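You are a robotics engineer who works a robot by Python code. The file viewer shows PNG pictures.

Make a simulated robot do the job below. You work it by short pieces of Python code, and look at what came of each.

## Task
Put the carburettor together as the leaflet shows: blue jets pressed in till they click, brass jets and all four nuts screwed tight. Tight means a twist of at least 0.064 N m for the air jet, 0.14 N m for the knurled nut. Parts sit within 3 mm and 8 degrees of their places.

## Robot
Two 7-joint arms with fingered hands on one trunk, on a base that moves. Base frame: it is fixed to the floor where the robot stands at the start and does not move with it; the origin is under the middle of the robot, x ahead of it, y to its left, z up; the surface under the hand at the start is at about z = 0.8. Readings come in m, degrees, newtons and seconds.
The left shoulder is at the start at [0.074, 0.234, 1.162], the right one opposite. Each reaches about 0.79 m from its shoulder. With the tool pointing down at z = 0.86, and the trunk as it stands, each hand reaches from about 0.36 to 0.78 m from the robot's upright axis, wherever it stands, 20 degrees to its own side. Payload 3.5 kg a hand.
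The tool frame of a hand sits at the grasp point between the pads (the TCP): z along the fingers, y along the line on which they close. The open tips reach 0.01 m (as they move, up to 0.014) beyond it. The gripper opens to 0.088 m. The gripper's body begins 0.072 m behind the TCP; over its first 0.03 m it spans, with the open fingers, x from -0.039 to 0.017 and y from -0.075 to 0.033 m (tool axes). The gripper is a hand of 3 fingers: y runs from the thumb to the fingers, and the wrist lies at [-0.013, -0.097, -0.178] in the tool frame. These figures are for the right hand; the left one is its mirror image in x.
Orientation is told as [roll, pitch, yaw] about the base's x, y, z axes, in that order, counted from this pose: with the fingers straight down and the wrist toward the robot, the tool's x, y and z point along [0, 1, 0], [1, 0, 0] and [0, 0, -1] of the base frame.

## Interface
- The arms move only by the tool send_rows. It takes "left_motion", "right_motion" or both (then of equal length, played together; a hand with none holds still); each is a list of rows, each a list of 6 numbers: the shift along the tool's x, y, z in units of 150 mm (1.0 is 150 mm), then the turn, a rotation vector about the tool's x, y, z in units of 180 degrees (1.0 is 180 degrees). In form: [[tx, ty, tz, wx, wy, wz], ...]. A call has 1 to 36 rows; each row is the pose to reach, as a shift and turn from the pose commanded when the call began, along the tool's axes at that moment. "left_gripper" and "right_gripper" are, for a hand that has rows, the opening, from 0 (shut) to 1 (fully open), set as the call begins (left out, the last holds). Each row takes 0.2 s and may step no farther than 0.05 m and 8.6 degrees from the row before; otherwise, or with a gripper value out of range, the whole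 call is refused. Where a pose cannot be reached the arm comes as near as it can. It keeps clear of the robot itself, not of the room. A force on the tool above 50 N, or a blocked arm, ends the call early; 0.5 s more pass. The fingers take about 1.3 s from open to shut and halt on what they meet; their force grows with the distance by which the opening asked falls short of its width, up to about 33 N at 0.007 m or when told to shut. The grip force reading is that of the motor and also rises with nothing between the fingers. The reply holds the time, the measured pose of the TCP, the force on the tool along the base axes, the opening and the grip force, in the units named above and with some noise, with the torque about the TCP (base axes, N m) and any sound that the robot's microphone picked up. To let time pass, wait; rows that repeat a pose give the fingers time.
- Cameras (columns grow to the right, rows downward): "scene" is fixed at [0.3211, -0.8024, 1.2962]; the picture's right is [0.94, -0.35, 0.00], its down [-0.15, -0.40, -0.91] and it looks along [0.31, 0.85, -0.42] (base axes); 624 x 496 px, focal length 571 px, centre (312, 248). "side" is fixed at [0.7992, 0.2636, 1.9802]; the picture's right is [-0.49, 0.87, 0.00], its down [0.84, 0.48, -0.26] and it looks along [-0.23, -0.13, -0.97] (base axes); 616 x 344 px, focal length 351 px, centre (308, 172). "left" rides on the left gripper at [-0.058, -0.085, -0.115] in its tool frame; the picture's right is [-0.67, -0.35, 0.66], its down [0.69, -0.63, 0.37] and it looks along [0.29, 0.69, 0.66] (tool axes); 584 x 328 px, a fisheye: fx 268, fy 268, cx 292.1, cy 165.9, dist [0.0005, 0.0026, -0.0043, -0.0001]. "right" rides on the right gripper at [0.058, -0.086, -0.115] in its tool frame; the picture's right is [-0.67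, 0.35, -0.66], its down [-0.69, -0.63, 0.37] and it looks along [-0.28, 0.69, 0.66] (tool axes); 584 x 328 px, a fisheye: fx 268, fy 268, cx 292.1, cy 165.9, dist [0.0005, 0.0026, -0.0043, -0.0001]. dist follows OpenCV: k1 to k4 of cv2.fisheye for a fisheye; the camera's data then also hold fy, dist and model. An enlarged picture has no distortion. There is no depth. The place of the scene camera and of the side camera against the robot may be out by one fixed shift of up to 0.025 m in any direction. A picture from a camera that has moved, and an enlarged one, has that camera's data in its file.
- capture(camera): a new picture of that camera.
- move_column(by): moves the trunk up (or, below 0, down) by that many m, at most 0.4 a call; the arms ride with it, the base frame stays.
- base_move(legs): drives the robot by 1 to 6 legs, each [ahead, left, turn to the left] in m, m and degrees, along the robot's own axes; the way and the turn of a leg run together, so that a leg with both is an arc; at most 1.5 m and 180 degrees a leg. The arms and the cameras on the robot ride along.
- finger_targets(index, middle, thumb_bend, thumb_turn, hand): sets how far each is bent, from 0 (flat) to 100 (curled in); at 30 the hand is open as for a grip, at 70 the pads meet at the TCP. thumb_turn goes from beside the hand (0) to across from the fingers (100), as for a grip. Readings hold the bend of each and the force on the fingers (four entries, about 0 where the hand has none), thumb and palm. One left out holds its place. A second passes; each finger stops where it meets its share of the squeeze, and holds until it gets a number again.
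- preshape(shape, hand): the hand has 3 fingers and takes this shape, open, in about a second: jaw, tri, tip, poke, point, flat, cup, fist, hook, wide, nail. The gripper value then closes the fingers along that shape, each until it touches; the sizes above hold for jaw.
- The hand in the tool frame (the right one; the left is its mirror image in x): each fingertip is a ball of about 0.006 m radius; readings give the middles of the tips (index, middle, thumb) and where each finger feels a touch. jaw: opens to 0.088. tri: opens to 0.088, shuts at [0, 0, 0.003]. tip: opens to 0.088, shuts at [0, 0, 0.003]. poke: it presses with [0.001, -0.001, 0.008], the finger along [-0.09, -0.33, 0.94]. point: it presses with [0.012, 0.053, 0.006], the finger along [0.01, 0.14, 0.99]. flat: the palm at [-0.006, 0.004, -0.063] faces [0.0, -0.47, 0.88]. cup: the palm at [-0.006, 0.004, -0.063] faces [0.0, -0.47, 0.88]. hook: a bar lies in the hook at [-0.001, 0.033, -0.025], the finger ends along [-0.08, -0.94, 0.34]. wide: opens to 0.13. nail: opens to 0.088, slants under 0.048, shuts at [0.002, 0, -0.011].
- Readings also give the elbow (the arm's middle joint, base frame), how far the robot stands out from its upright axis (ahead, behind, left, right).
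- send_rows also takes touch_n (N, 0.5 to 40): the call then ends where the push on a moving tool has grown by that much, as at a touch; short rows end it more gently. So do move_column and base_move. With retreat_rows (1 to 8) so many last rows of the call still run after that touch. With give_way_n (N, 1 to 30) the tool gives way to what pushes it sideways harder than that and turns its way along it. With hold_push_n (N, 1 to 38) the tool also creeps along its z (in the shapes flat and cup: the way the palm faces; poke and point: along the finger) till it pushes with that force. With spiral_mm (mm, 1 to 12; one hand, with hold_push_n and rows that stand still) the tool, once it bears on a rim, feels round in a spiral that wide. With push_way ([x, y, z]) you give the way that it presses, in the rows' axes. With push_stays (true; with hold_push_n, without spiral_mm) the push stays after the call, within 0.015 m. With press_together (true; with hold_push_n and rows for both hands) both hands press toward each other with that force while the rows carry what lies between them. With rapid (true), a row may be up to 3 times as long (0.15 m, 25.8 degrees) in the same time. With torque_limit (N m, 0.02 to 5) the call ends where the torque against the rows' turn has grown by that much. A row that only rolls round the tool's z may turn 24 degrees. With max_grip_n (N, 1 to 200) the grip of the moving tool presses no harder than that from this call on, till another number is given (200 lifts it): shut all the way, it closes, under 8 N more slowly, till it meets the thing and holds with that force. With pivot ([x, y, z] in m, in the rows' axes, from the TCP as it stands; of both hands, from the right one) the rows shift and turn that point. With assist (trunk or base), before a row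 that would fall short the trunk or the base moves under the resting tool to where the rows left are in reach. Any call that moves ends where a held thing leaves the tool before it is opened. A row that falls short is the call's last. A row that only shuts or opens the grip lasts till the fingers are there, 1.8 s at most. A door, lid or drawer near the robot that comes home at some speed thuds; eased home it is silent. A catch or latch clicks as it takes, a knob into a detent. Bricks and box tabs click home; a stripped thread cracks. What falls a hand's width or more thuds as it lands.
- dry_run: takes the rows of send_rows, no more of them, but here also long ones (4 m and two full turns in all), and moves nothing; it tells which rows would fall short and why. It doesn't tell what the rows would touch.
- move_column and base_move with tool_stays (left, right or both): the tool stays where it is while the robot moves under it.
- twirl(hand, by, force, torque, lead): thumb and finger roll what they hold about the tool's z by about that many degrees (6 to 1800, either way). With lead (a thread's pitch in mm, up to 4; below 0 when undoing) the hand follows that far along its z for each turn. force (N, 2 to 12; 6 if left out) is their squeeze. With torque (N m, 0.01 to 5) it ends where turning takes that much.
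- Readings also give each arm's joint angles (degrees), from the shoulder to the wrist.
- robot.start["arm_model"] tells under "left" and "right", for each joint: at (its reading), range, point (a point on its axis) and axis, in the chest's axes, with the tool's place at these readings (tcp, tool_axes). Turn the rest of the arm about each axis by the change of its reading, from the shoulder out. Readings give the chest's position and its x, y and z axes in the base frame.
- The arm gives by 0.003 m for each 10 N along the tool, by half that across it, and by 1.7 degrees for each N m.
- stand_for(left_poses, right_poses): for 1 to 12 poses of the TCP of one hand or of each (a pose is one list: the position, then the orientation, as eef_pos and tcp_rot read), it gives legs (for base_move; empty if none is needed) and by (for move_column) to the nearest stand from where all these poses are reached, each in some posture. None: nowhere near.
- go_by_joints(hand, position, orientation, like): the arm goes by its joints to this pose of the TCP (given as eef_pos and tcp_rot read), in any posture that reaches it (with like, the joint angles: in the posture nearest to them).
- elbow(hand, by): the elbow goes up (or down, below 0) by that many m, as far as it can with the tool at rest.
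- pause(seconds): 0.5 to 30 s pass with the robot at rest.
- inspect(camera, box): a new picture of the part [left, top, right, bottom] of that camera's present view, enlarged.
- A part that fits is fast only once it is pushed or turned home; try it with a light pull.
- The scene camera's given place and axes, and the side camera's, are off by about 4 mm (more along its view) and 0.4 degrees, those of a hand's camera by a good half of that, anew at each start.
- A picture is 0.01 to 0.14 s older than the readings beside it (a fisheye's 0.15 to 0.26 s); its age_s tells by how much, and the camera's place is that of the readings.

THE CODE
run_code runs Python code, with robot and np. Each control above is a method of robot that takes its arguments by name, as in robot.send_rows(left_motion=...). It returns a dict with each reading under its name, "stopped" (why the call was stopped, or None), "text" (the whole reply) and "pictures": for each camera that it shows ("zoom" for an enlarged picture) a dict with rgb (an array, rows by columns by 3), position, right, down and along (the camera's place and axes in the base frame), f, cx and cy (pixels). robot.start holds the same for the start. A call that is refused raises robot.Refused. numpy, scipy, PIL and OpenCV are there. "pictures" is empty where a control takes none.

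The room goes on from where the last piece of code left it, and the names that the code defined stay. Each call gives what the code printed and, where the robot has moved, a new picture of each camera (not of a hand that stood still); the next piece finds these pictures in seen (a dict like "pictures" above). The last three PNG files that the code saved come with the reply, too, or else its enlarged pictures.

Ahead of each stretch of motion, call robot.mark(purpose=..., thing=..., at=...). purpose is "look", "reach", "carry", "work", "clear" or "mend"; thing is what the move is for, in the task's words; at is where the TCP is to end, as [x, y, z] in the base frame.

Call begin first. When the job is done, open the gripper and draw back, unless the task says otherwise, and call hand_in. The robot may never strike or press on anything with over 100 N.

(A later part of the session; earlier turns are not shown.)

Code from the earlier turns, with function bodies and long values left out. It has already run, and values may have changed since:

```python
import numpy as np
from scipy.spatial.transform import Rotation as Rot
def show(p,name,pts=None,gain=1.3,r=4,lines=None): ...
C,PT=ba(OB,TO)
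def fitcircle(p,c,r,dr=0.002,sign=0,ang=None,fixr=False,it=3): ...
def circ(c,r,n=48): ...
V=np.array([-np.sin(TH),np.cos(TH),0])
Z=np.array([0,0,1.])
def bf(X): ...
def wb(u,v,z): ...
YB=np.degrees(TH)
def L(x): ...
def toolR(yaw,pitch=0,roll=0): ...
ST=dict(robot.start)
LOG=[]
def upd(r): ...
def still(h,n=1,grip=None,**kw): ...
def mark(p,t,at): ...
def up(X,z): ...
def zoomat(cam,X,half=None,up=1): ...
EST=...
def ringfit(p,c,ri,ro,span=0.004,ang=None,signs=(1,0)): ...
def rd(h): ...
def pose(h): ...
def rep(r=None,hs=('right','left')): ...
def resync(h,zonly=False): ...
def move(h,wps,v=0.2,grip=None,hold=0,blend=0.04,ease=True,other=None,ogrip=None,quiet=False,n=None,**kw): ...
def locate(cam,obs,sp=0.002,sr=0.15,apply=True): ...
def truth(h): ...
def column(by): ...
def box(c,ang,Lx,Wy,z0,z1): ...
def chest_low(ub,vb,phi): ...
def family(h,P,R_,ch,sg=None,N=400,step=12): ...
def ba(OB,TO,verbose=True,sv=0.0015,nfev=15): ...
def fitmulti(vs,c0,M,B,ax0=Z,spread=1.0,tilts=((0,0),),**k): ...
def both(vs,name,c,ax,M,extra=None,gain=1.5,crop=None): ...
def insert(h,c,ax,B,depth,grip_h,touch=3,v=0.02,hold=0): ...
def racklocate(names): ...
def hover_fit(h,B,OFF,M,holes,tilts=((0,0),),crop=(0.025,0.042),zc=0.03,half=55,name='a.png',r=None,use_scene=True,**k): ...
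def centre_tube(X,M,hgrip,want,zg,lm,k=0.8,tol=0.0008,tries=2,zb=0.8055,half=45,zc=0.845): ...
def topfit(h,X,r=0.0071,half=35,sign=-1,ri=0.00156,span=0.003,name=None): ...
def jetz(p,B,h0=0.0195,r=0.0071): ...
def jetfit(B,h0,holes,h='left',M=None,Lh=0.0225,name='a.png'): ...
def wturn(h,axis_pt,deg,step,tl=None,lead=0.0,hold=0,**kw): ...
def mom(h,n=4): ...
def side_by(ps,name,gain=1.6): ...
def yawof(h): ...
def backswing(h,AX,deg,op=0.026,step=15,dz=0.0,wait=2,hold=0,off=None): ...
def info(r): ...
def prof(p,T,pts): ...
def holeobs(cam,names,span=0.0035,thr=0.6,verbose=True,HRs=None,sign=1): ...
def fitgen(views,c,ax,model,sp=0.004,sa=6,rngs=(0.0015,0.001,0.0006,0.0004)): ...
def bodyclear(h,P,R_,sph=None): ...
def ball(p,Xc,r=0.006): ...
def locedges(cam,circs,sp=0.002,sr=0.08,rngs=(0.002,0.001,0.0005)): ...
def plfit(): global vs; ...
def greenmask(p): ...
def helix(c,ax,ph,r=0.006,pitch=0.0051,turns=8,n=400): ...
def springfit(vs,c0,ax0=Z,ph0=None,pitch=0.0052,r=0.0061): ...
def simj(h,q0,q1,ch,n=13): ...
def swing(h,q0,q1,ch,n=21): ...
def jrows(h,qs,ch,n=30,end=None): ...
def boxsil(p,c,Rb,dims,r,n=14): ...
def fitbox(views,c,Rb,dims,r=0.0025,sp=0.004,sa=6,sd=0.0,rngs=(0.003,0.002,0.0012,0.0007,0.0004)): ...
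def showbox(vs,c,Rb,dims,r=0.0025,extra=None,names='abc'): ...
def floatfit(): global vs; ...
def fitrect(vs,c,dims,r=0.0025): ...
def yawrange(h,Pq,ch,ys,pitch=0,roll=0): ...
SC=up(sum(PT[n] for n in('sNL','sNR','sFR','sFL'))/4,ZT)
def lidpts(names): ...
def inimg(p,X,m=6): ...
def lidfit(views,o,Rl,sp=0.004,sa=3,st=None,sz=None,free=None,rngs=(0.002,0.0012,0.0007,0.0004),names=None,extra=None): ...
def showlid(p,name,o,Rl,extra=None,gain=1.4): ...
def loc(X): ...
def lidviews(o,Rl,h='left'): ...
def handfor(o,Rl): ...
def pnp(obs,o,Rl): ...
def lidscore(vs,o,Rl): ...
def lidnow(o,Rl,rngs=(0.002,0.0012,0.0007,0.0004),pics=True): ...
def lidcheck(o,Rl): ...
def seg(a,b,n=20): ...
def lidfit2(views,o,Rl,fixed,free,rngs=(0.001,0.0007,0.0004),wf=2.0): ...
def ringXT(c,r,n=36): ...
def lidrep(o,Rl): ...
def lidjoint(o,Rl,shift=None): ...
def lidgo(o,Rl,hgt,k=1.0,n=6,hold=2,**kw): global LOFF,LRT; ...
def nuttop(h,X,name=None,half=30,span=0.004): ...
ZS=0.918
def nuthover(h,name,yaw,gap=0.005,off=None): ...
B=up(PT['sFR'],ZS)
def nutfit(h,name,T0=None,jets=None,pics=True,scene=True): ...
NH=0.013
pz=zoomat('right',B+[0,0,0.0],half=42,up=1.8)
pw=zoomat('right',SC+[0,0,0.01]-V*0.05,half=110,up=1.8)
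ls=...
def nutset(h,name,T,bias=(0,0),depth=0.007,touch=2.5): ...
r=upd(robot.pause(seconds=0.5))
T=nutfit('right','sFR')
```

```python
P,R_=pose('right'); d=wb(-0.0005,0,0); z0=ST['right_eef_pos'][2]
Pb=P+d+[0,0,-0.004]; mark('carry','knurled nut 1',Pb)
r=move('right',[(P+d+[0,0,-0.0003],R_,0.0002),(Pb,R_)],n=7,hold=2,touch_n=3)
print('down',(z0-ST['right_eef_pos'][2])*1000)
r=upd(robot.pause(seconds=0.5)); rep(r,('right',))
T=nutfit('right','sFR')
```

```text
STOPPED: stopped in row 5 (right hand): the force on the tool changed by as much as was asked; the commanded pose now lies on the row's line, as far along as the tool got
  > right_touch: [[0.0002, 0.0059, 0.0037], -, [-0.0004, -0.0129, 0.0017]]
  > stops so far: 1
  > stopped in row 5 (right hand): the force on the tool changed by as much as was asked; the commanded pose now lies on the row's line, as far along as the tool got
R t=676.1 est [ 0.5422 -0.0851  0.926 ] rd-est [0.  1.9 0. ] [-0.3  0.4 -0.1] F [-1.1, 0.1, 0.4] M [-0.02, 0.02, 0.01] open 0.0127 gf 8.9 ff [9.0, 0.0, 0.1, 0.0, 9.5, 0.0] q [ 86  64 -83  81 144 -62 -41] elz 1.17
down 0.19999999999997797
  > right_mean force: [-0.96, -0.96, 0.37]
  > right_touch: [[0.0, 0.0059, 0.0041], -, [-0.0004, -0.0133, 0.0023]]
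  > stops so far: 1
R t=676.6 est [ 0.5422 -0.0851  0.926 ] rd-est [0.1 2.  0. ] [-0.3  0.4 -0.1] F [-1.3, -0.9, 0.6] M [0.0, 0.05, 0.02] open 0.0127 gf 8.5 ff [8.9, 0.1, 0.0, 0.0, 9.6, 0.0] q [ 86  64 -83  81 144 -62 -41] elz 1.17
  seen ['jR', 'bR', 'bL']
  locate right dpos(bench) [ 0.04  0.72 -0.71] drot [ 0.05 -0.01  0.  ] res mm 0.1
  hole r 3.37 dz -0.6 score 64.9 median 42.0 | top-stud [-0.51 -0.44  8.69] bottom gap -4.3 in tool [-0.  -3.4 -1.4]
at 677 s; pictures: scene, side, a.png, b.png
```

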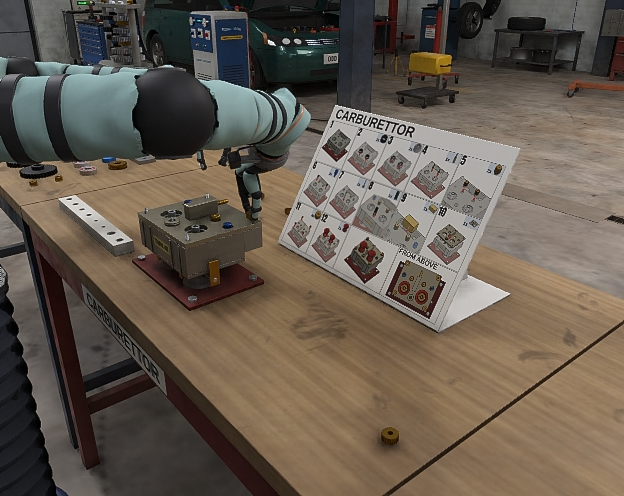

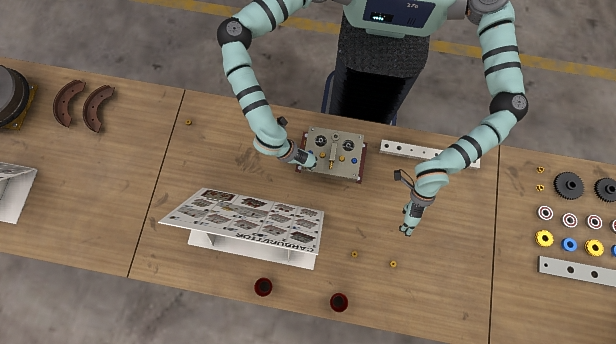

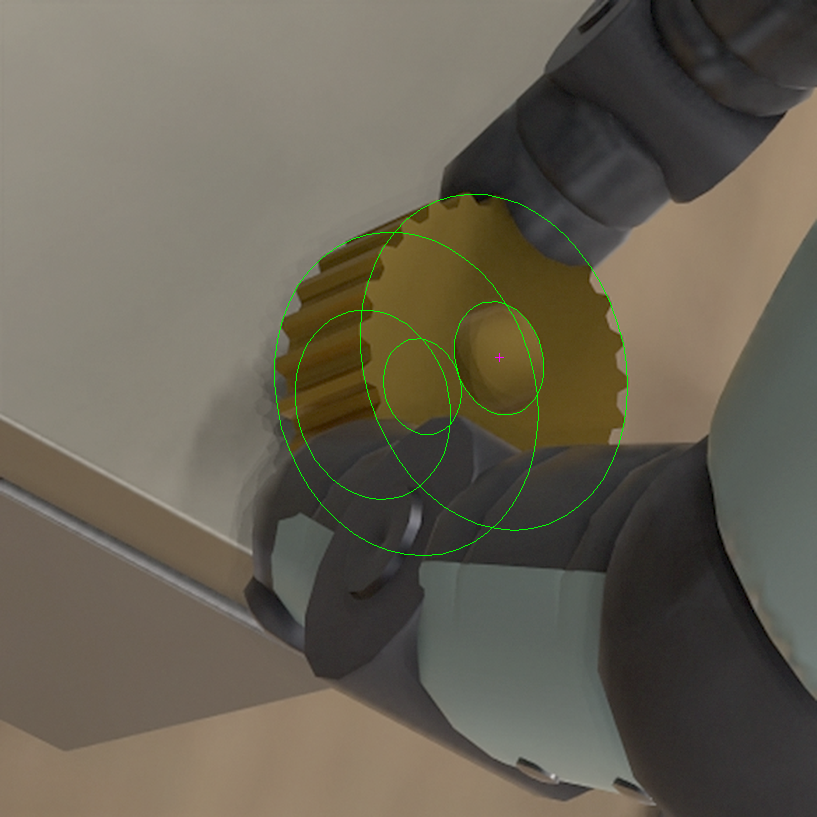

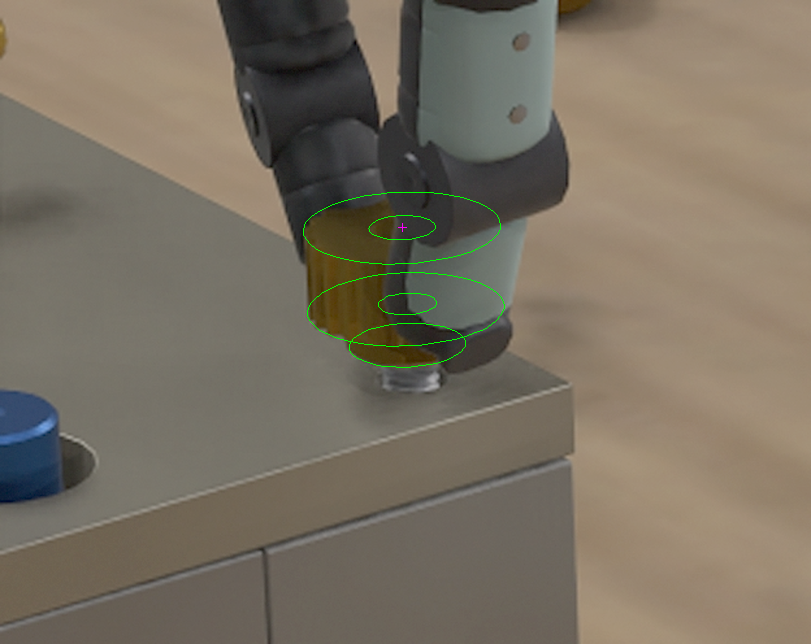

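```python
def tw(h,by,lead=1.0,force=7):
    P,R_=pose(h); z0=ST[h+'_eef_pos'][2]; p0=np.array(ST[h+'_eef_pos'])
    r=upd(robot.twirl(hand=h,by=by,force=force,lead=lead)); dp=np.array(ST[h+'_eef_pos'])-p0
    EST[h]=(P+dp,R_); rep(r,(h,)); print('  hand moved',(bf(dp)*1000).round(1),ST[h+'_fingertips']); return r
EST['right']=(truth('right'),pose('right')[1])
mark('work','knurled nut 1',pose('right')[0]-[0,0,0.005])
r=tw('right',720)
T=nutfit('right','sFR',T0=T-[0,0,0.002])
```

```text
> stops so far: 1
  > fingers rolled: 719.0
  > strokes: 19
R t=714.6 est [ 0.5415 -0.0848  0.922 ] rd-est [0.  1.3 0.7] [-0.3  0.4 -0.1] F [0.1, -0.3, -1.1] M [0.02, -0.01, -0.01] open 0.0209 gf 0.0 ff [0.0, 0.0, 0.1, 0.0, 0.0, 0.0] q [ 86  63 -83  81 144 -62 -41] elz 1.17
  hand moved [-0.7 -0.5 -3.3] [[0.0034, 0.0145, 0.0042], [-0.0076, -0.0022, -0.0429], [-0.0042, -0.0203, 0.0016]]
  seen ['jR', 'bR', 'bL']
  locate right dpos(bench) [0.33 0.96 0.53] drot [ 0.05 -0.01 -0.01] res mm 0.12
  hole r 3.31 dz 0.4 score 98.3 median 41.6 | top-stud [-0.5  -0.31  6.29] bottom gap -6.7 in tool [-0.5 -3.7 -1.8]
at 715 s; pictures: scene, right, side, a.png, b.png
```

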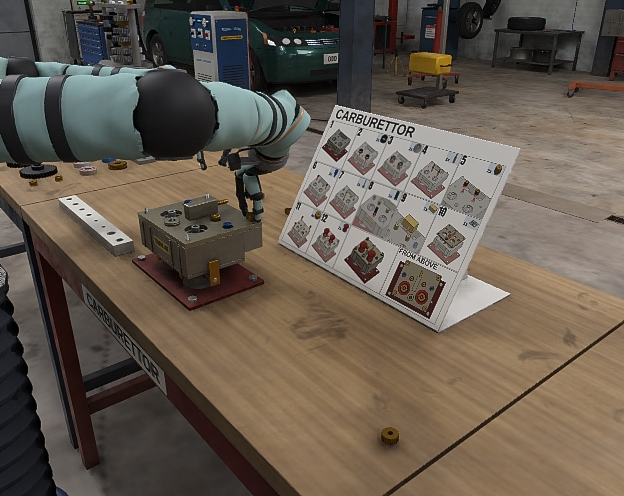

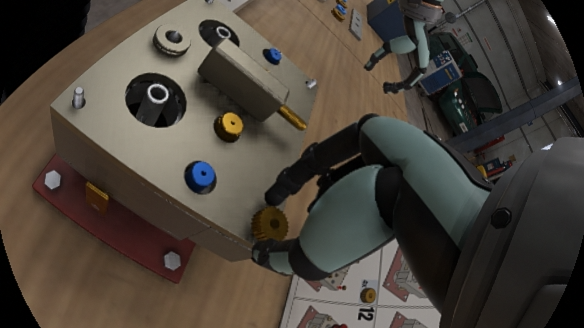

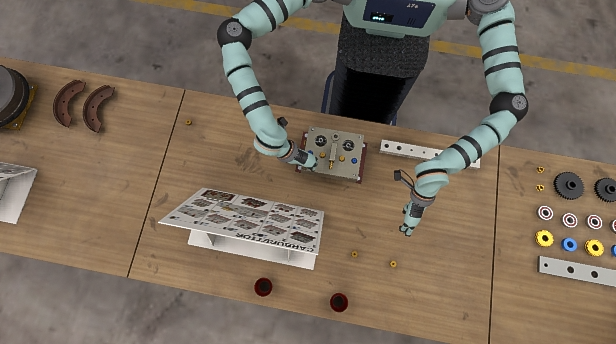

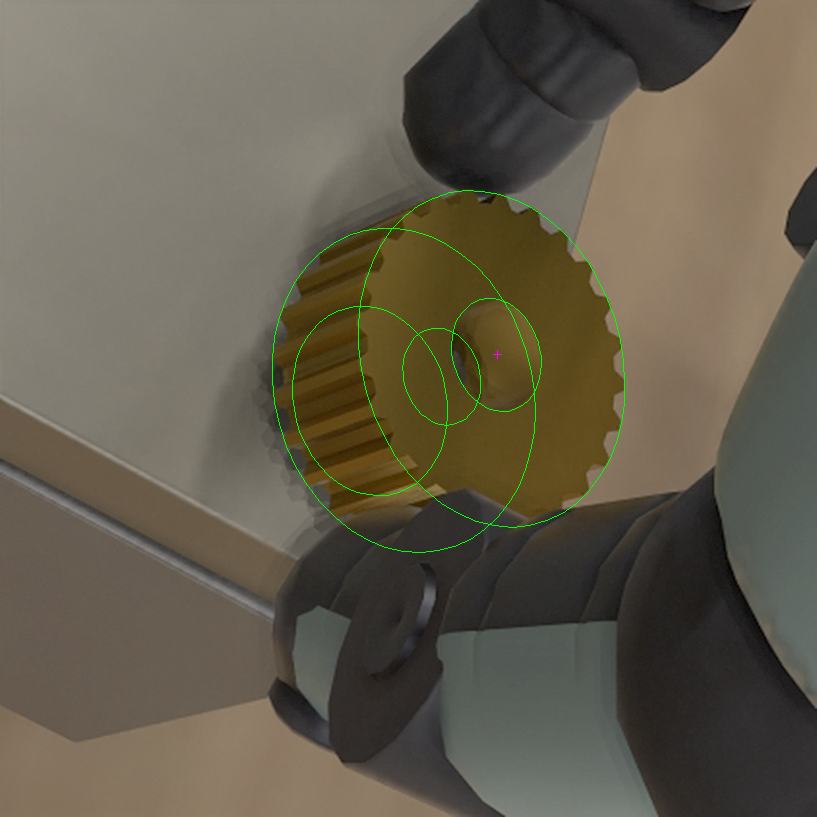

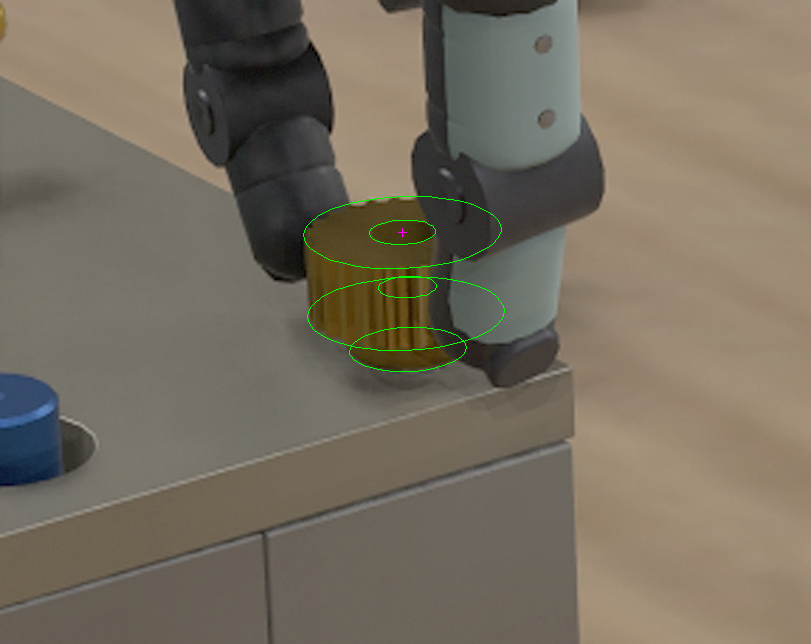

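```python
EST['right']=(truth('right'),pose('right')[1])
r=tw('right',760,lead=0.8); info(r)
T=nutfit('right','sFR',T0=T-[0,0,0.0024])
```

```text
> right_mean force: [0.27, -0.09, 0.14]
  > stops so far: 1
  > fingers rolled: 759.0
  > strokes: 21
R t=758.7 est [ 0.5429 -0.0847  0.9202] rd-est [-0.3  0.4  0.2] [-0.3  0.4 -0.1] F [-0.6, 0.8, 0.3] M [0.01, 0.0, 0.0] open 0.0203 gf 0.0 ff [0.0, 0.0, 0.0, 0.0, 0.0, 0.1] q [ 86  63 -83  81 144 -62 -41] elz 1.16
  hand moved [ 1.  -0.9 -2.3] [[0.0034, 0.0145, 0.0042], [-0.008, -0.0022, -0.0421], [-0.0042, -0.0203, 0.0016]]
{'stopped': None, 'time': 758.7, 'fingers rolled': 759.0, 'strokes': 21}
  seen ['jR', 'bR', 'bL']
  locate right dpos(bench) [-0.68  0.81  0.66] drot [ 0.05 -0.01 -0.01] res mm 0.12
  hole r 3.37 dz -0.6 score 88.2 median 46.7 | top-stud [-0.47 -0.27  4.49] bottom gap -8.5 in tool [-0.2 -3.6 -1.6]
at 759 s; pictures: scene, side, a.png, b.png
```

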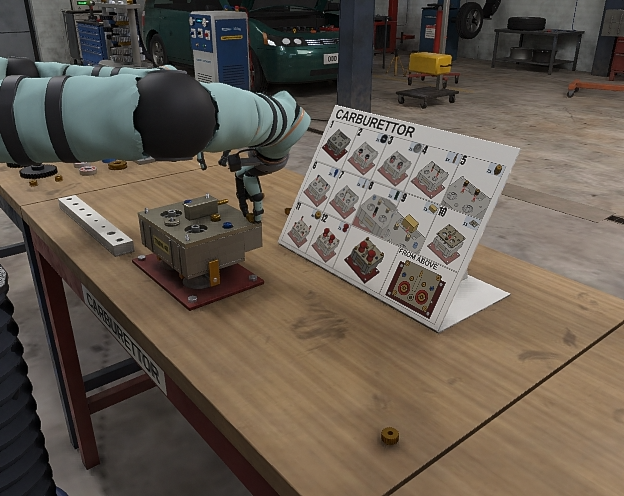

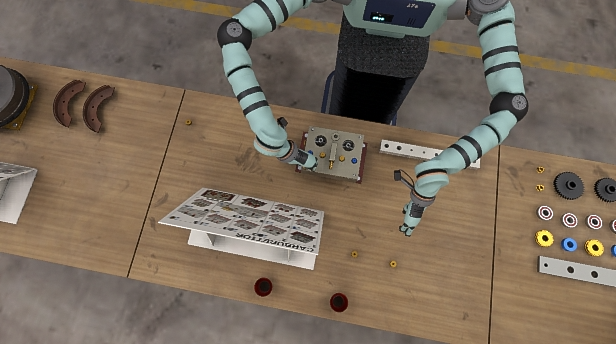

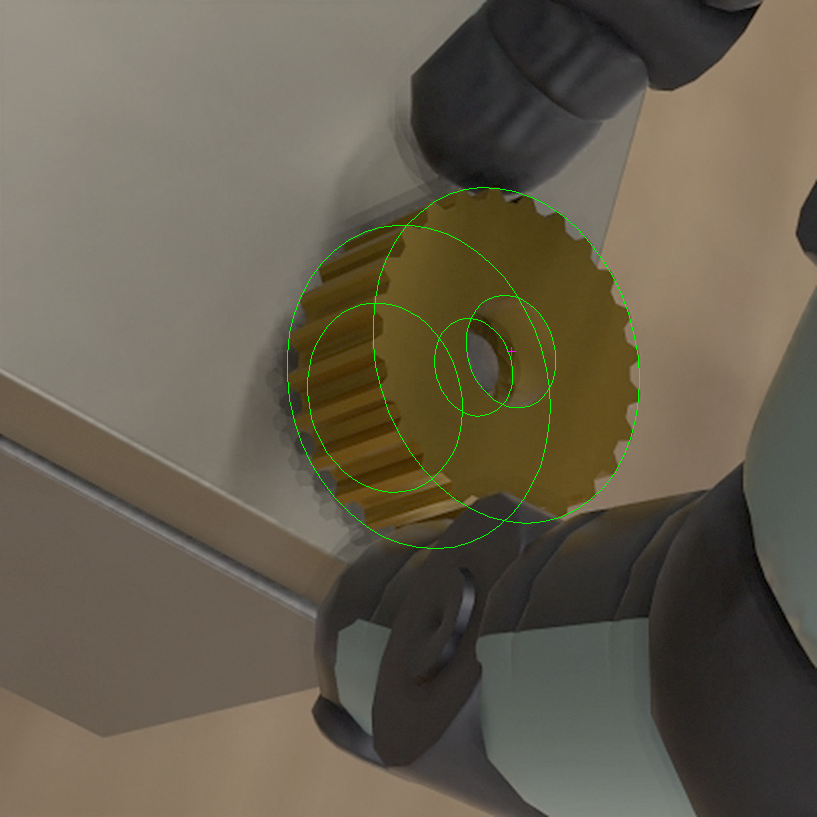

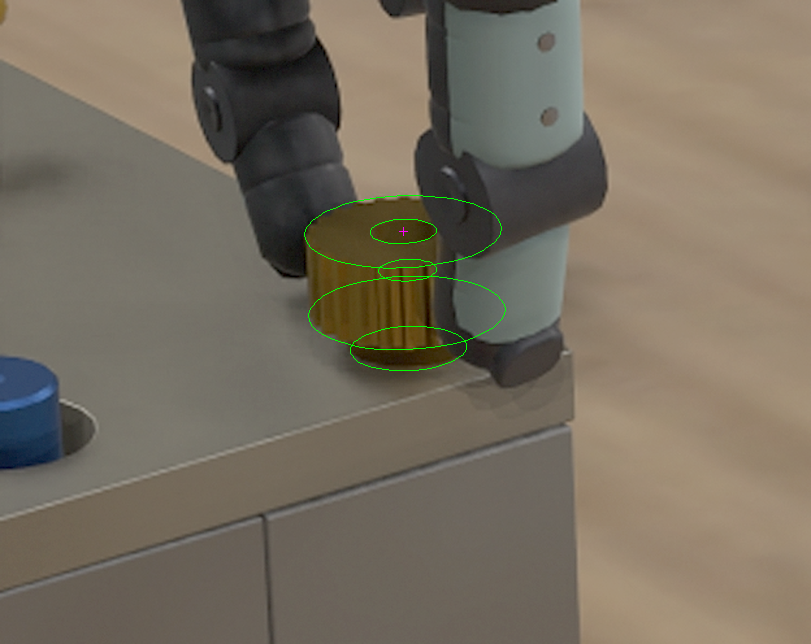

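```python
EST['right']=(truth('right'),pose('right')[1])
P,R_=pose('right'); p0=np.array(ST['right_eef_pos'])
r=upd(robot.twirl(hand='right',by=360,force=10,torque=0.045,lead=0.5)); dp=np.array(ST['right_eef_pos'])-p0
EST['right']=(P+dp,R_); rep(r,('right',)); print((bf(dp)*1000).round(1)); info(r)
T=nutfit('right','sFR',T0=T-[0,0,0.0005])
```

```text
STOPPED: the twist at the wrist rose to the torque asked for
  > right_mean force: [0.02, -0.46, 0.06]
  > stops so far: 1
  > fingers rolled: 32.0
  > strokes: 1
  > stopped: the twist at the wrist rose to the torque asked for
R t=764.0 est [ 0.5422 -0.0839  0.921 ] rd-est [ 0.4 -0.4 -0.5] [-0.3  0.4 -0.1] F [1.1, 0.7, 0.5] M [-0.01, 0.0, 0.0] open 0.0247 gf 0.0 ff [0.0, 0.0, 0.0, 0.1, 0.0, 0.0] q [ 86  63 -83  81 144 -62 -41] elz 1.16
[0.  0.  0.1]
{'stopped': 'the twist at the wrist rose to the torque asked for', 'time': 764.0, 'fingers rolled': 32.0, 'strokes': 1}
  seen ['jR', 'bR', 'bL']
  locate right dpos(bench) [ 0.13 -0.08 -0.07] drot [ 0.05 -0.01 -0.01] res mm 0.11
  hole r 3.37 dz -0.6 score 65.1 median 36.2 | top-stud [-0.52 -0.33  4.59] bottom gap -8.4 in tool [-0.  -3.6 -1.7]
at 764 s; pictures: scene, right, side, a.png, b.png
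```

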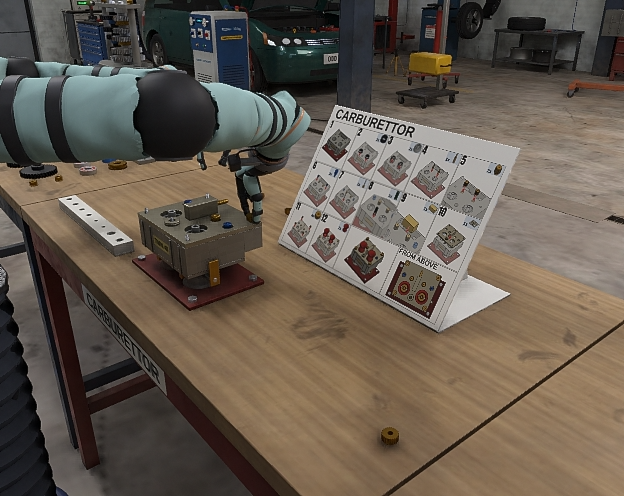

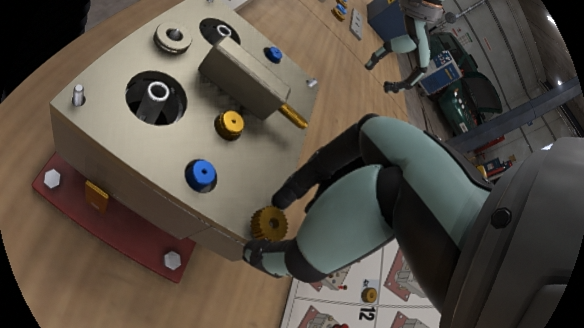

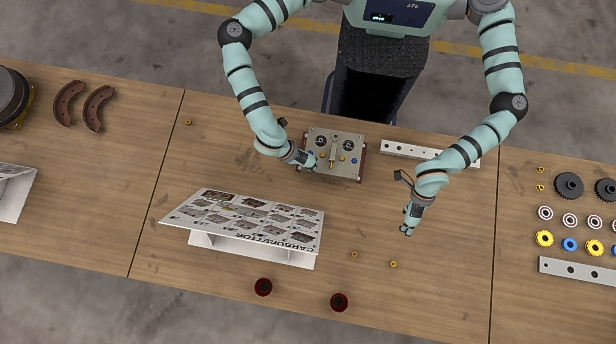

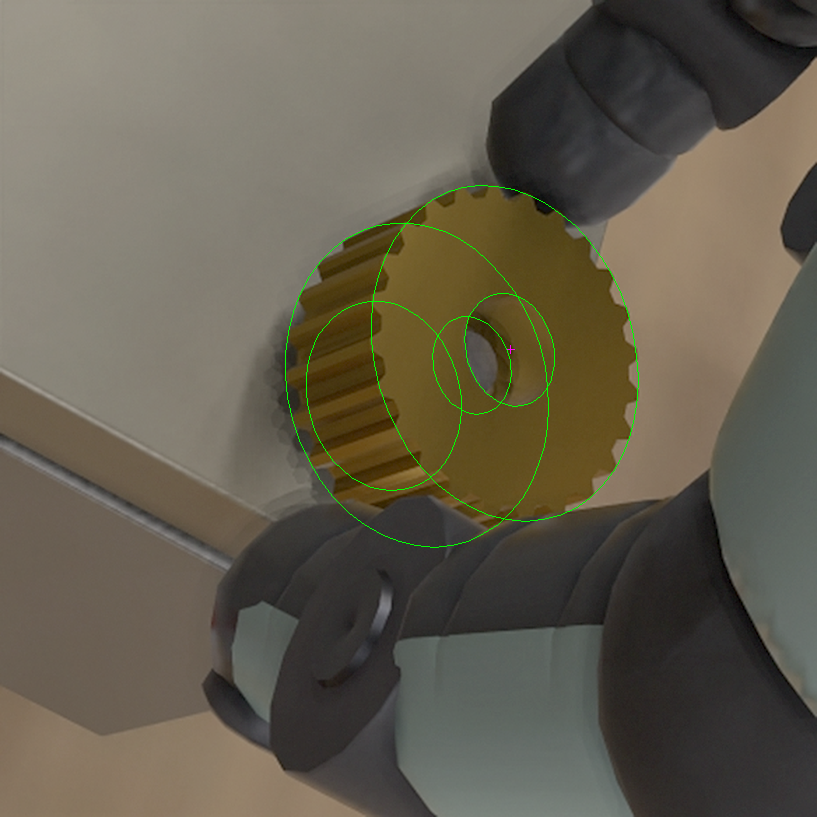

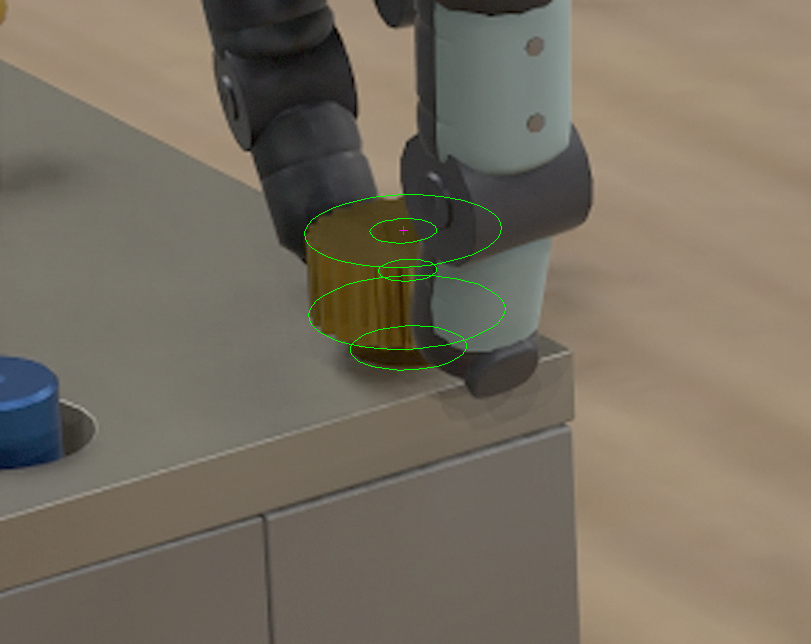

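```python
AXN={}; AXN['sFR']=up(PT['sFR']+wb(-0.0005,-0.0003,0),0.9225)
def tojaw(h,name,yaw,xo,zt=0.9210):
    P=truth(h); R_=pose(h)[1]; EST[h]=(P,R_); Rn=toolR(yaw)
    Pg=up(AXN[name],zt)-Rn@np.array([xo,-0.0008,0])
    mark('reach','knurled nut',Pg)
    move(h,[(up(Pg,P[2]+0.019),Rn)],n=4,quiet=True)
    upd(robot.preshape(shape='jaw',hand=h))
    P,R_=pose(h)
    r=move(h,[(P-[0,0,0.002],Rn,0.001),(Pg,Rn)],n=7,grip=0.032,hold=3,max_grip_n=200)
    return r
r=tojaw('right','sFR',85,-0.0015)
print(ST['right_fingertips'])
T=nutfit('right','sFR',T0=AXN['sFR'])
```

```text
> right_mean force: [-0.14, 0.22, -0.34]
  > stops so far: 1
R t=768.1 est [ 0.5403 -0.0866  0.921 ] rd-est [ 0.3  0.3 -1.2] [-0.2  0.5 -0.1] F [0.1, 0.5, 0.2] M [-0.01, -0.01, 0.01] open 0.0314 gf 0.0 ff [0.0, 0.1, 0.0, 0.0, 0.0, 0.0] q [ 84  62 -81  78 147 -67 -45] elz 1.16
[[0.0046, 0.0224, 0.0029], [-0.0084, 0.0217, 0.0031], [0.0, -0.0234, 0.0023]]
  seen ['jR', 'bR', 'bL']
  locate right dpos(bench) [ 0.84 -0.48 -0.27] drot [ 0.03 -0.    0.02] res mm 0.09
  hole r 3.33 dz 0.2 score 87.6 median 49.5 | top-stud [-0.09 -0.09  4.3 ] bottom gap -8.7 in tool [-1.  -0.2 -1.6]
at 768 s; pictures: scene, right, side, a.png, b.png
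```

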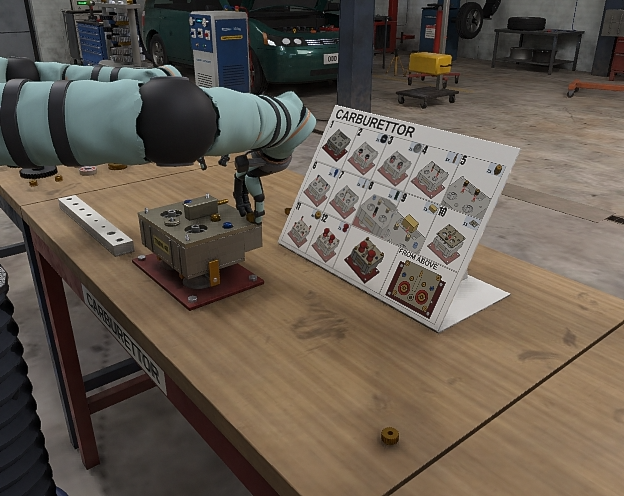

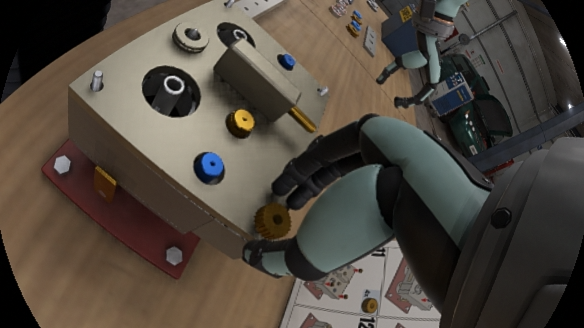

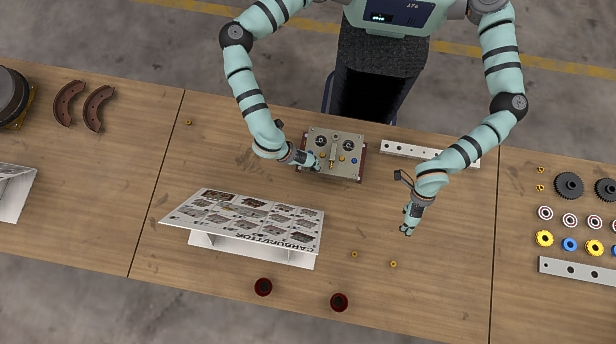

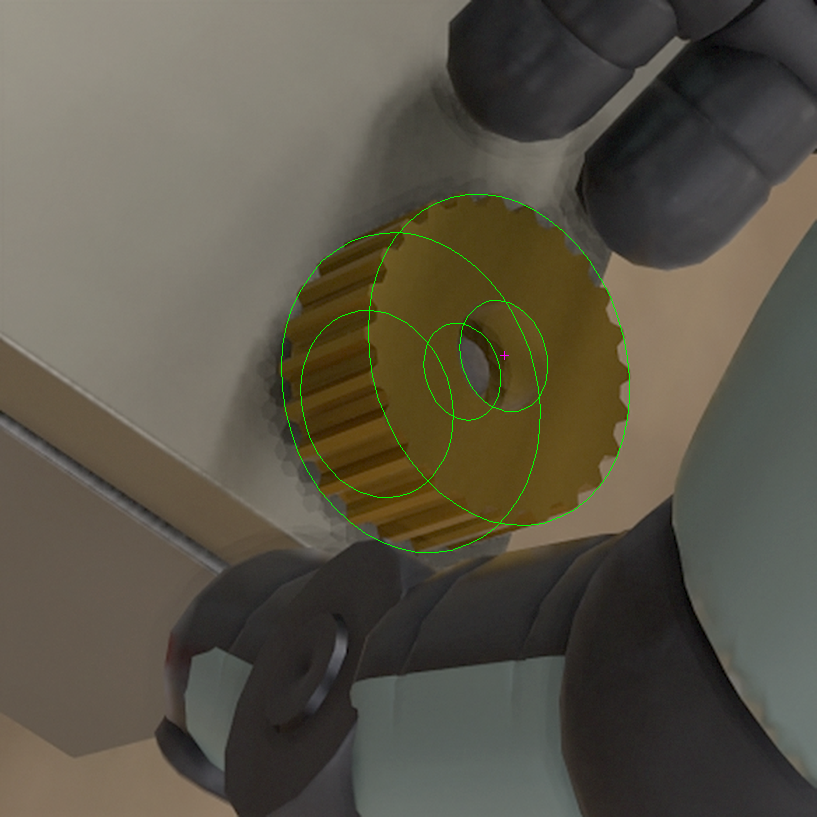

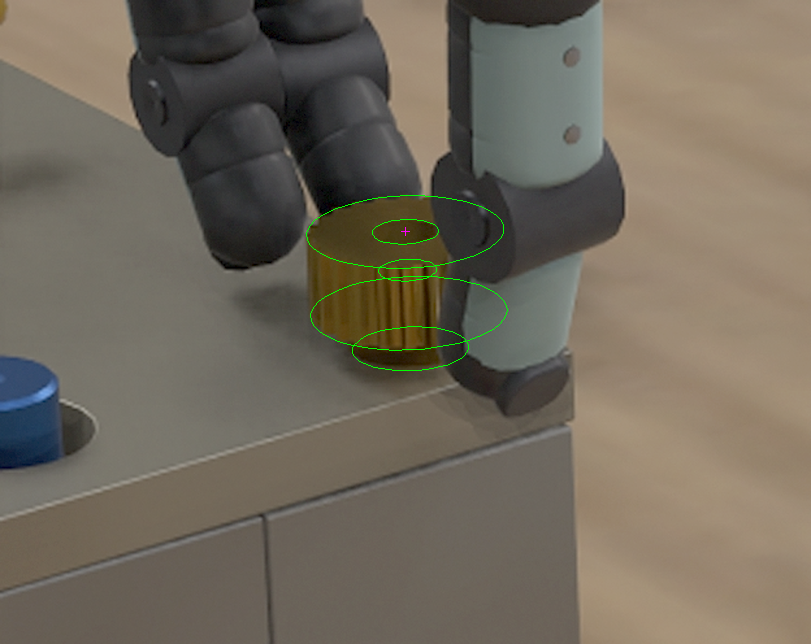

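```python
EST['right']=(truth('right'),pose('right')[1]); AXN['sFR']=T.copy()
mark('work','knurled nut 1',pose('right')[0])
r=still('right',1,grip=0.0,max_grip_n=24); print(ST['right_fingertips'])
if ST['right_gripper_force']>18:
    r=wturn('right',AXN['sFR'],60,2.5,tl=0.14); info(r); print(ST['right_fingertips'])
    m=mom('right',4)
    pz=zoomat('right',AXN['sFR']-[0,0,0.005],half=42,up=1.2); show(pz,'a.png',np.array([AXN['sFR']]),gain=1.6)
```

```text
> right_mean force: [-0.23, -0.11, 0.13]
  > right_touch: [[0.0048, 0.0066, 0.0039], [-0.0072, 0.0069, 0.0039], [-0.0007, -0.0102, 0.0019]]
  > stops so far: 1
R t=769.5 est [ 0.5411 -0.0871  0.9207] rd-est [-1.   0.4 -1.1] [-0.2  0.6 -0.1] F [-1.5, -0.6, -0.1] M [0.0, -0.01, -0.04] open 0.011 gf 23.6 ff [10.6, 4.8, 0.0, 0.1, 14.6, 0.0] q [ 84  62 -81  78 146 -67 -45] elz 1.16
[[0.0053, 0.0103, 0.0037], [-0.0089, 0.0114, 0.0027], [0.0006, -0.0135, 0.0029]]
STOPPED: stopped in row 10 (right hand): the held thing left the tool; the commanded pose is now the measured one
  > right_touch: [-, [-0.0084, 0.0036, 0.0033], -]
  > stops so far: 1
  > stopped in row 10 (right hand): the held thing left the tool; the commanded pose is now the measured one
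R t=772.3 est [ 0.5412 -0.0868  0.9207] rd-est [-5.6  7.1 -2.6] [-0.1  0.4 -0.1] F [-1.9, 6.7, -0.4] M [0.0, -0.05, 0.06] open 0.0038 gf 23.8 ff [0.1, 7.5, 0.0, 0.1, 0.0, 0.0] q [ 89  68 -89  91 131 -46 -24] elz 1.18
  turned 20.2
{'stopped': 'stopped in row 10 (right hand): the held thing left the tool; the commanded pose is now the measured one', 'time': 772.3, 'stopped in row 10 (right hand)': 'the held thing left the tool; the commanded pose is now the measured one'}
[[0.0039, -0.0007, 0.0001], [-0.0096, 0.0078, 0.0025], [0.0079, -0.0002, -0.0004]]
  Mz [0.06 0.05 0.08 0.08 0.1 ] mean [ 0.02  -0.01   0.074] F [-2.08, 8.8, -0.16]
at 774 s; pictures: scene, right, side, a.png
```

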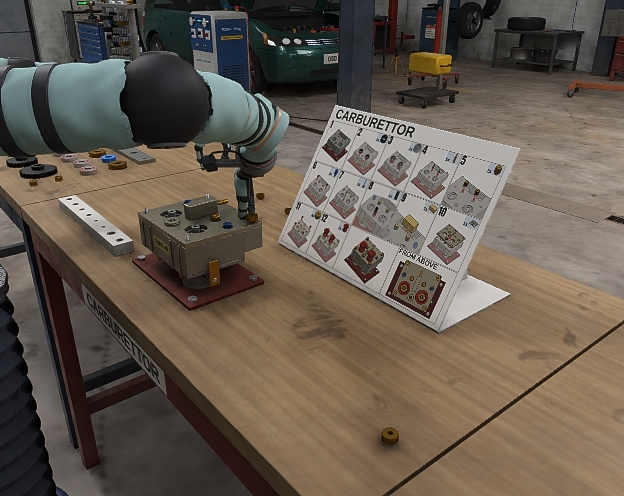

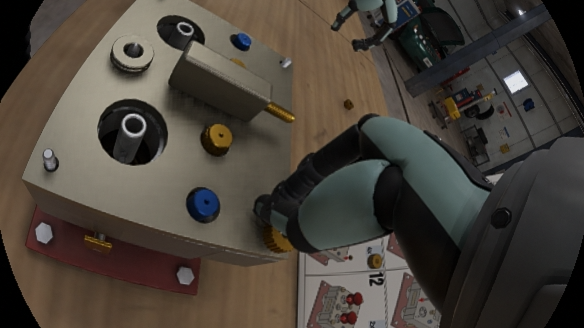

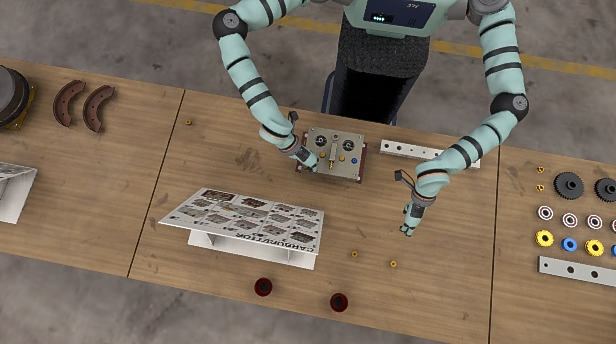

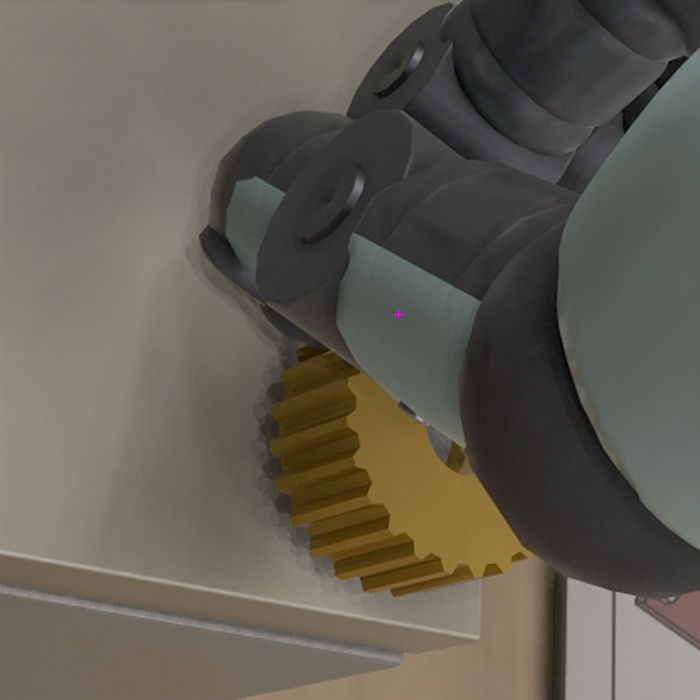

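```python
h='right'; resync(h); P,R_=pose(h); print('nut in tool',((AXN['sFR']-P)@R_*1000).round(1), yawof(h))
Rn=toolR(70); Pg=up(AXN['sFR'],0.9212)-Rn@np.array([-0.0003,-0.0012,0])
mark('mend','knurled nut 1',Pg)
r=move(h,[(P+R_@np.array([0,0.002,0])+[0,0,0.004],R_,0.001),(P+R_@np.array([0,0.002,0])+[0,0,0.017],R_)],n=4,quiet=True)
P,R_=pose(h)
r=move(h,[(up(Pg,P[2]),Rn,0.003),(Pg,Rn)],n=9,grip=0.032,hold=3,max_grip_n=200)
print(ST['right_fingertips'])
T=nutfit('right','sFR',T0=AXN['sFR'])
for l in LOG[-40:]:
    if 'right_moment' in l and 769<l['time']<773: print(l['time'],l['right_moment'],l['right_contact_force'])
```

```text
nut in tool [-9.6 -4.2 -3.9] 64.67305344086128
  > right_mean force: [0.13, -0.07, 0.08]
  > stops so far: 1
R t=778.7 est [ 0.5422 -0.0861  0.9212] rd-est [-0.6 -1.6 -1.4] [-0.3 -0.1 -0.1] F [-0.1, 0.5, -0.3] M [0.01, 0.0, -0.01] open 0.0298 gf 0.0 ff [0.1, 0.0, 0.1, 0.0, 0.1, 0.0] q [ 87  67 -86  87 135 -52 -30] elz 1.17
[[0.0047, 0.0216, 0.003], [-0.0099, 0.0231, 0.0034], [-0.0001, -0.0227, 0.0023]]
  seen ['jR', 'bR', 'bL']
  locate right dpos(bench) [-0.02 -2.47 -1.62] drot [ 0.03 -0.01  0.12] res mm 0.19
  hole r 3.35 dz -1.4 score 44.2 median 34.9 | top-stud [-1.76 -0.91  5.7 ] bottom gap -7.3 in tool [ 1.8 -0.2 -4.1]
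769.5 [0.0, -0.01, -0.04] [-1.5, -0.6, -0.1]
772.3 [0.0, -0.05, 0.06] [-1.9, 6.7, -0.4]
772.8 [0.03, -0.01, 0.05] [-1.4, 7.5, -0.1]
at 779 s; pictures: scene, right, side, a.png, b.png
```

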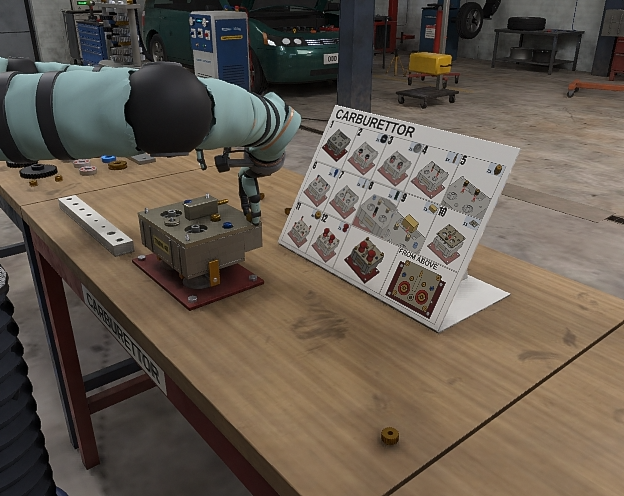

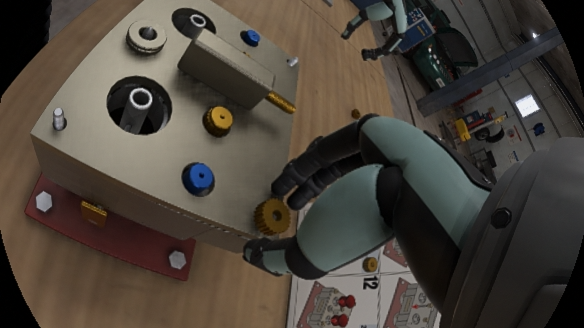

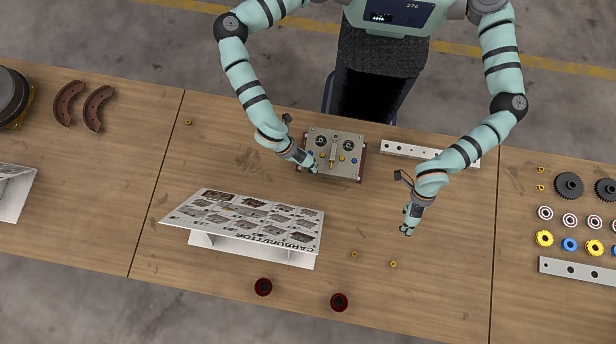

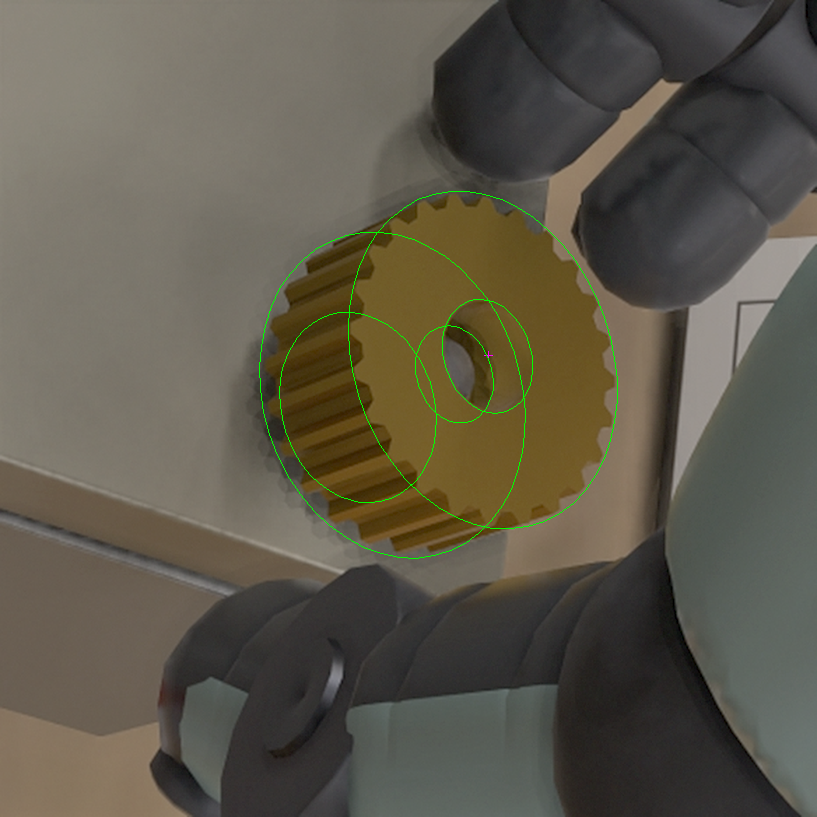

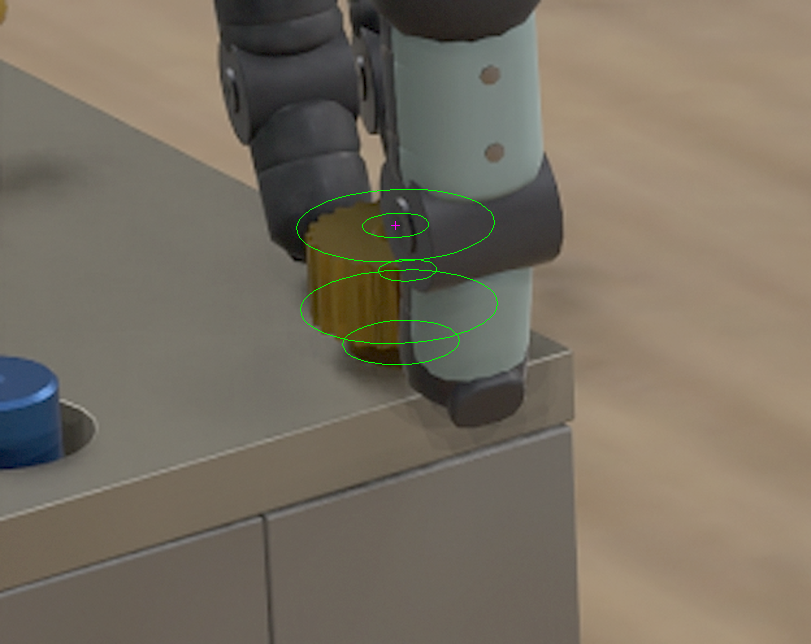

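```python
def nutat(h,name,pic=None):
    """nut on its stud, in the tool frame, from the hand camera alone"""
    jets=['jR','bR','bL'] if name[2]=='R' else ['jL','bL','bR']
    o=holeobs(h,jets,span=0.005,verbose=False); x=locate(h,o,sr=0.08)
    P=truth(h); R_=pose(h)[1]; T0=AXN[name]; pz=zoomat(h,T0-[0,0,0.004],half=36,up=1.3)
    c_,s=ringfit(pz,T0,0.0097,0.0034,span=0.003,signs=(0,0)); T1,r1,e=fitcircle(pz,c_,0.0034,dr=0.0006,sign=0)
    print('  nut-axis',(bf(T1-T0)*1000).round(2),'in tool',((T1-P)@R_*1000).round(1))
    if pic: show(pz,pic,np.array([T1]),lines=[circ(T1,0.0101)],gain=1.6)
    return T1
def logline(h,name,tag=''):
    P,R_=pose(h); Pr,Rr=rd(h); F=np.array(ST.get(h+'_mean force',ST[h+'_contact_force']))@R_; M=np.array(ST[h+'_moment'])
    ft=np.array(ST[h+'_fingertips'])*1000
    print(f"{tag} yaw {yawof(h):.1f} rdyaw {ST[h+'_tcp_rot'][2]-YB:.1f} nut",((AXN[name]-Pr)@R_*1000).round(1),'Ft',F.round(1),'Mz',M[2],'ff',[ST[h+'_finger forces'][i] for i in(0,1,4)],'tips',ft[:,:2].round(1).tolist())
    return F,M[2]
def stepturn(h,name,deg,shift=(0,0,0),hold=2,n=1):
    P,R_=pose(h); c0=up(AXN[name],P[2]); rows=[]
    for i in range(1,n+1):
        Q=Rot.from_rotvec(-Z*np.radians(deg*i/n)); Pi=c0+Q.apply(P-c0)+R_@np.array(shift)*i/n; Ri=Q.as_matrix()@R_
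        rows.append(L(np.r_[R_.T@(Pi-P)/0.15,Rot.from_matrix(R_.T@Ri).as_rotvec()/np.pi]))
    r=upd(robot.send_rows(**{h+'_motion':rows+[rows[-1]]*hold})); EST[h]=(Pi,Ri)
    if r['stopped'] or 'heard' in r: print('STOP/HEARD',r['stopped'],r.get('heard'))
    return r
AXN['sFR']=up(AXN['sFR'],0.9223)
T1=nutat(h,'sFR'); P=truth(h); R_=pose(h)[1]; EST[h]=(P,R_)
Pg=T1-R_@np.array([0.0,-0.0008,-0.0020])
r=move(h,[(P+(Pg-P)*0.9,R_)],n=2,hold=2,quiet=True); logline(h,'sFR','open')
mark('work','knurled nut 1',Pg)
r=still(h,1,grip=0.0,max_grip_n=200); logline(h,'sFR','shut')
for i in range(2):
    r=stepturn(h,'sFR',3); F,Mz=logline(h,'sFR')
    if r['stopped']: break
```

```text
locate right dpos(bench) [-0.02 -2.47 -1.64] drot [ 0.03 -0.01  0.13] res mm 0.19
  nut-axis [-0.67 -0.1   0.  ] in tool [ 1.1  0.8 -2.7]
open yaw 70.0 rdyaw 69.9 nut [-0.3  1.  -1.1] Ft [ 0.3  0.3 -0.2] Mz 0.02 ff [0.0, 0.0, 0.0] tips [[4.7, 21.6], [-9.9, 23.1], [-0.1, -22.7]]
  > right_mean force: [-0.18, 0.09, 0.16]
  > right_touch: [[0.0035, 0.0076, 0.0045], [-0.0075, 0.0092, 0.0028], [-0.0002, -0.009, 0.0015]]
  > stops so far: 1
R t=780.9 est [ 0.5417 -0.0869  0.9202] rd-est [-0.5 -1.5  0.8] [-0.3 -0.1 -0.1] F [-0.7, -1.3, -0.2] M [0.01, -0.02, -0.04] open 0.0105 gf 22.6 ff [10.0, 4.4, 0.0, 0.0, 15.6, 0.0] q [ 87  67 -86  88 135 -52 -30] elz 1.17
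shut yaw 70.0 rdyaw 69.9 nut [-0.4  1.3 -1.3] Ft [ 0.2  0.1 -0.2] Mz -0.04 ff [10.0, 4.4, 15.6] tips [[5.8, 10.7], [-9.8, 11.5], [0.5, -11.9]]
 yaw 67.0 rdyaw 66.9 nut [-0.7  1.5 -2.9] Ft [ 1.9 -2.1 -0.2] Mz -0.01 ff [23.0, 13.4, 31.5] tips [[6.6, 9.6], [-9.1, 11.2], [-0.8, -11.0]]
 yaw 64.0 rdyaw 64.2 nut [-0.7  1.7 -3. ] Ft [ 3.3 -3.5 -0.2] Mz 0.01 ff [22.0, 12.6, 32.0] tips [[6.6, 9.6], [-10.2, 10.8], [-0.8, -11.0]]
at 782 s; pictures: scene, right, side, 2321_zoom.png, 2323_zoom.png, 2325_zoom.png
```

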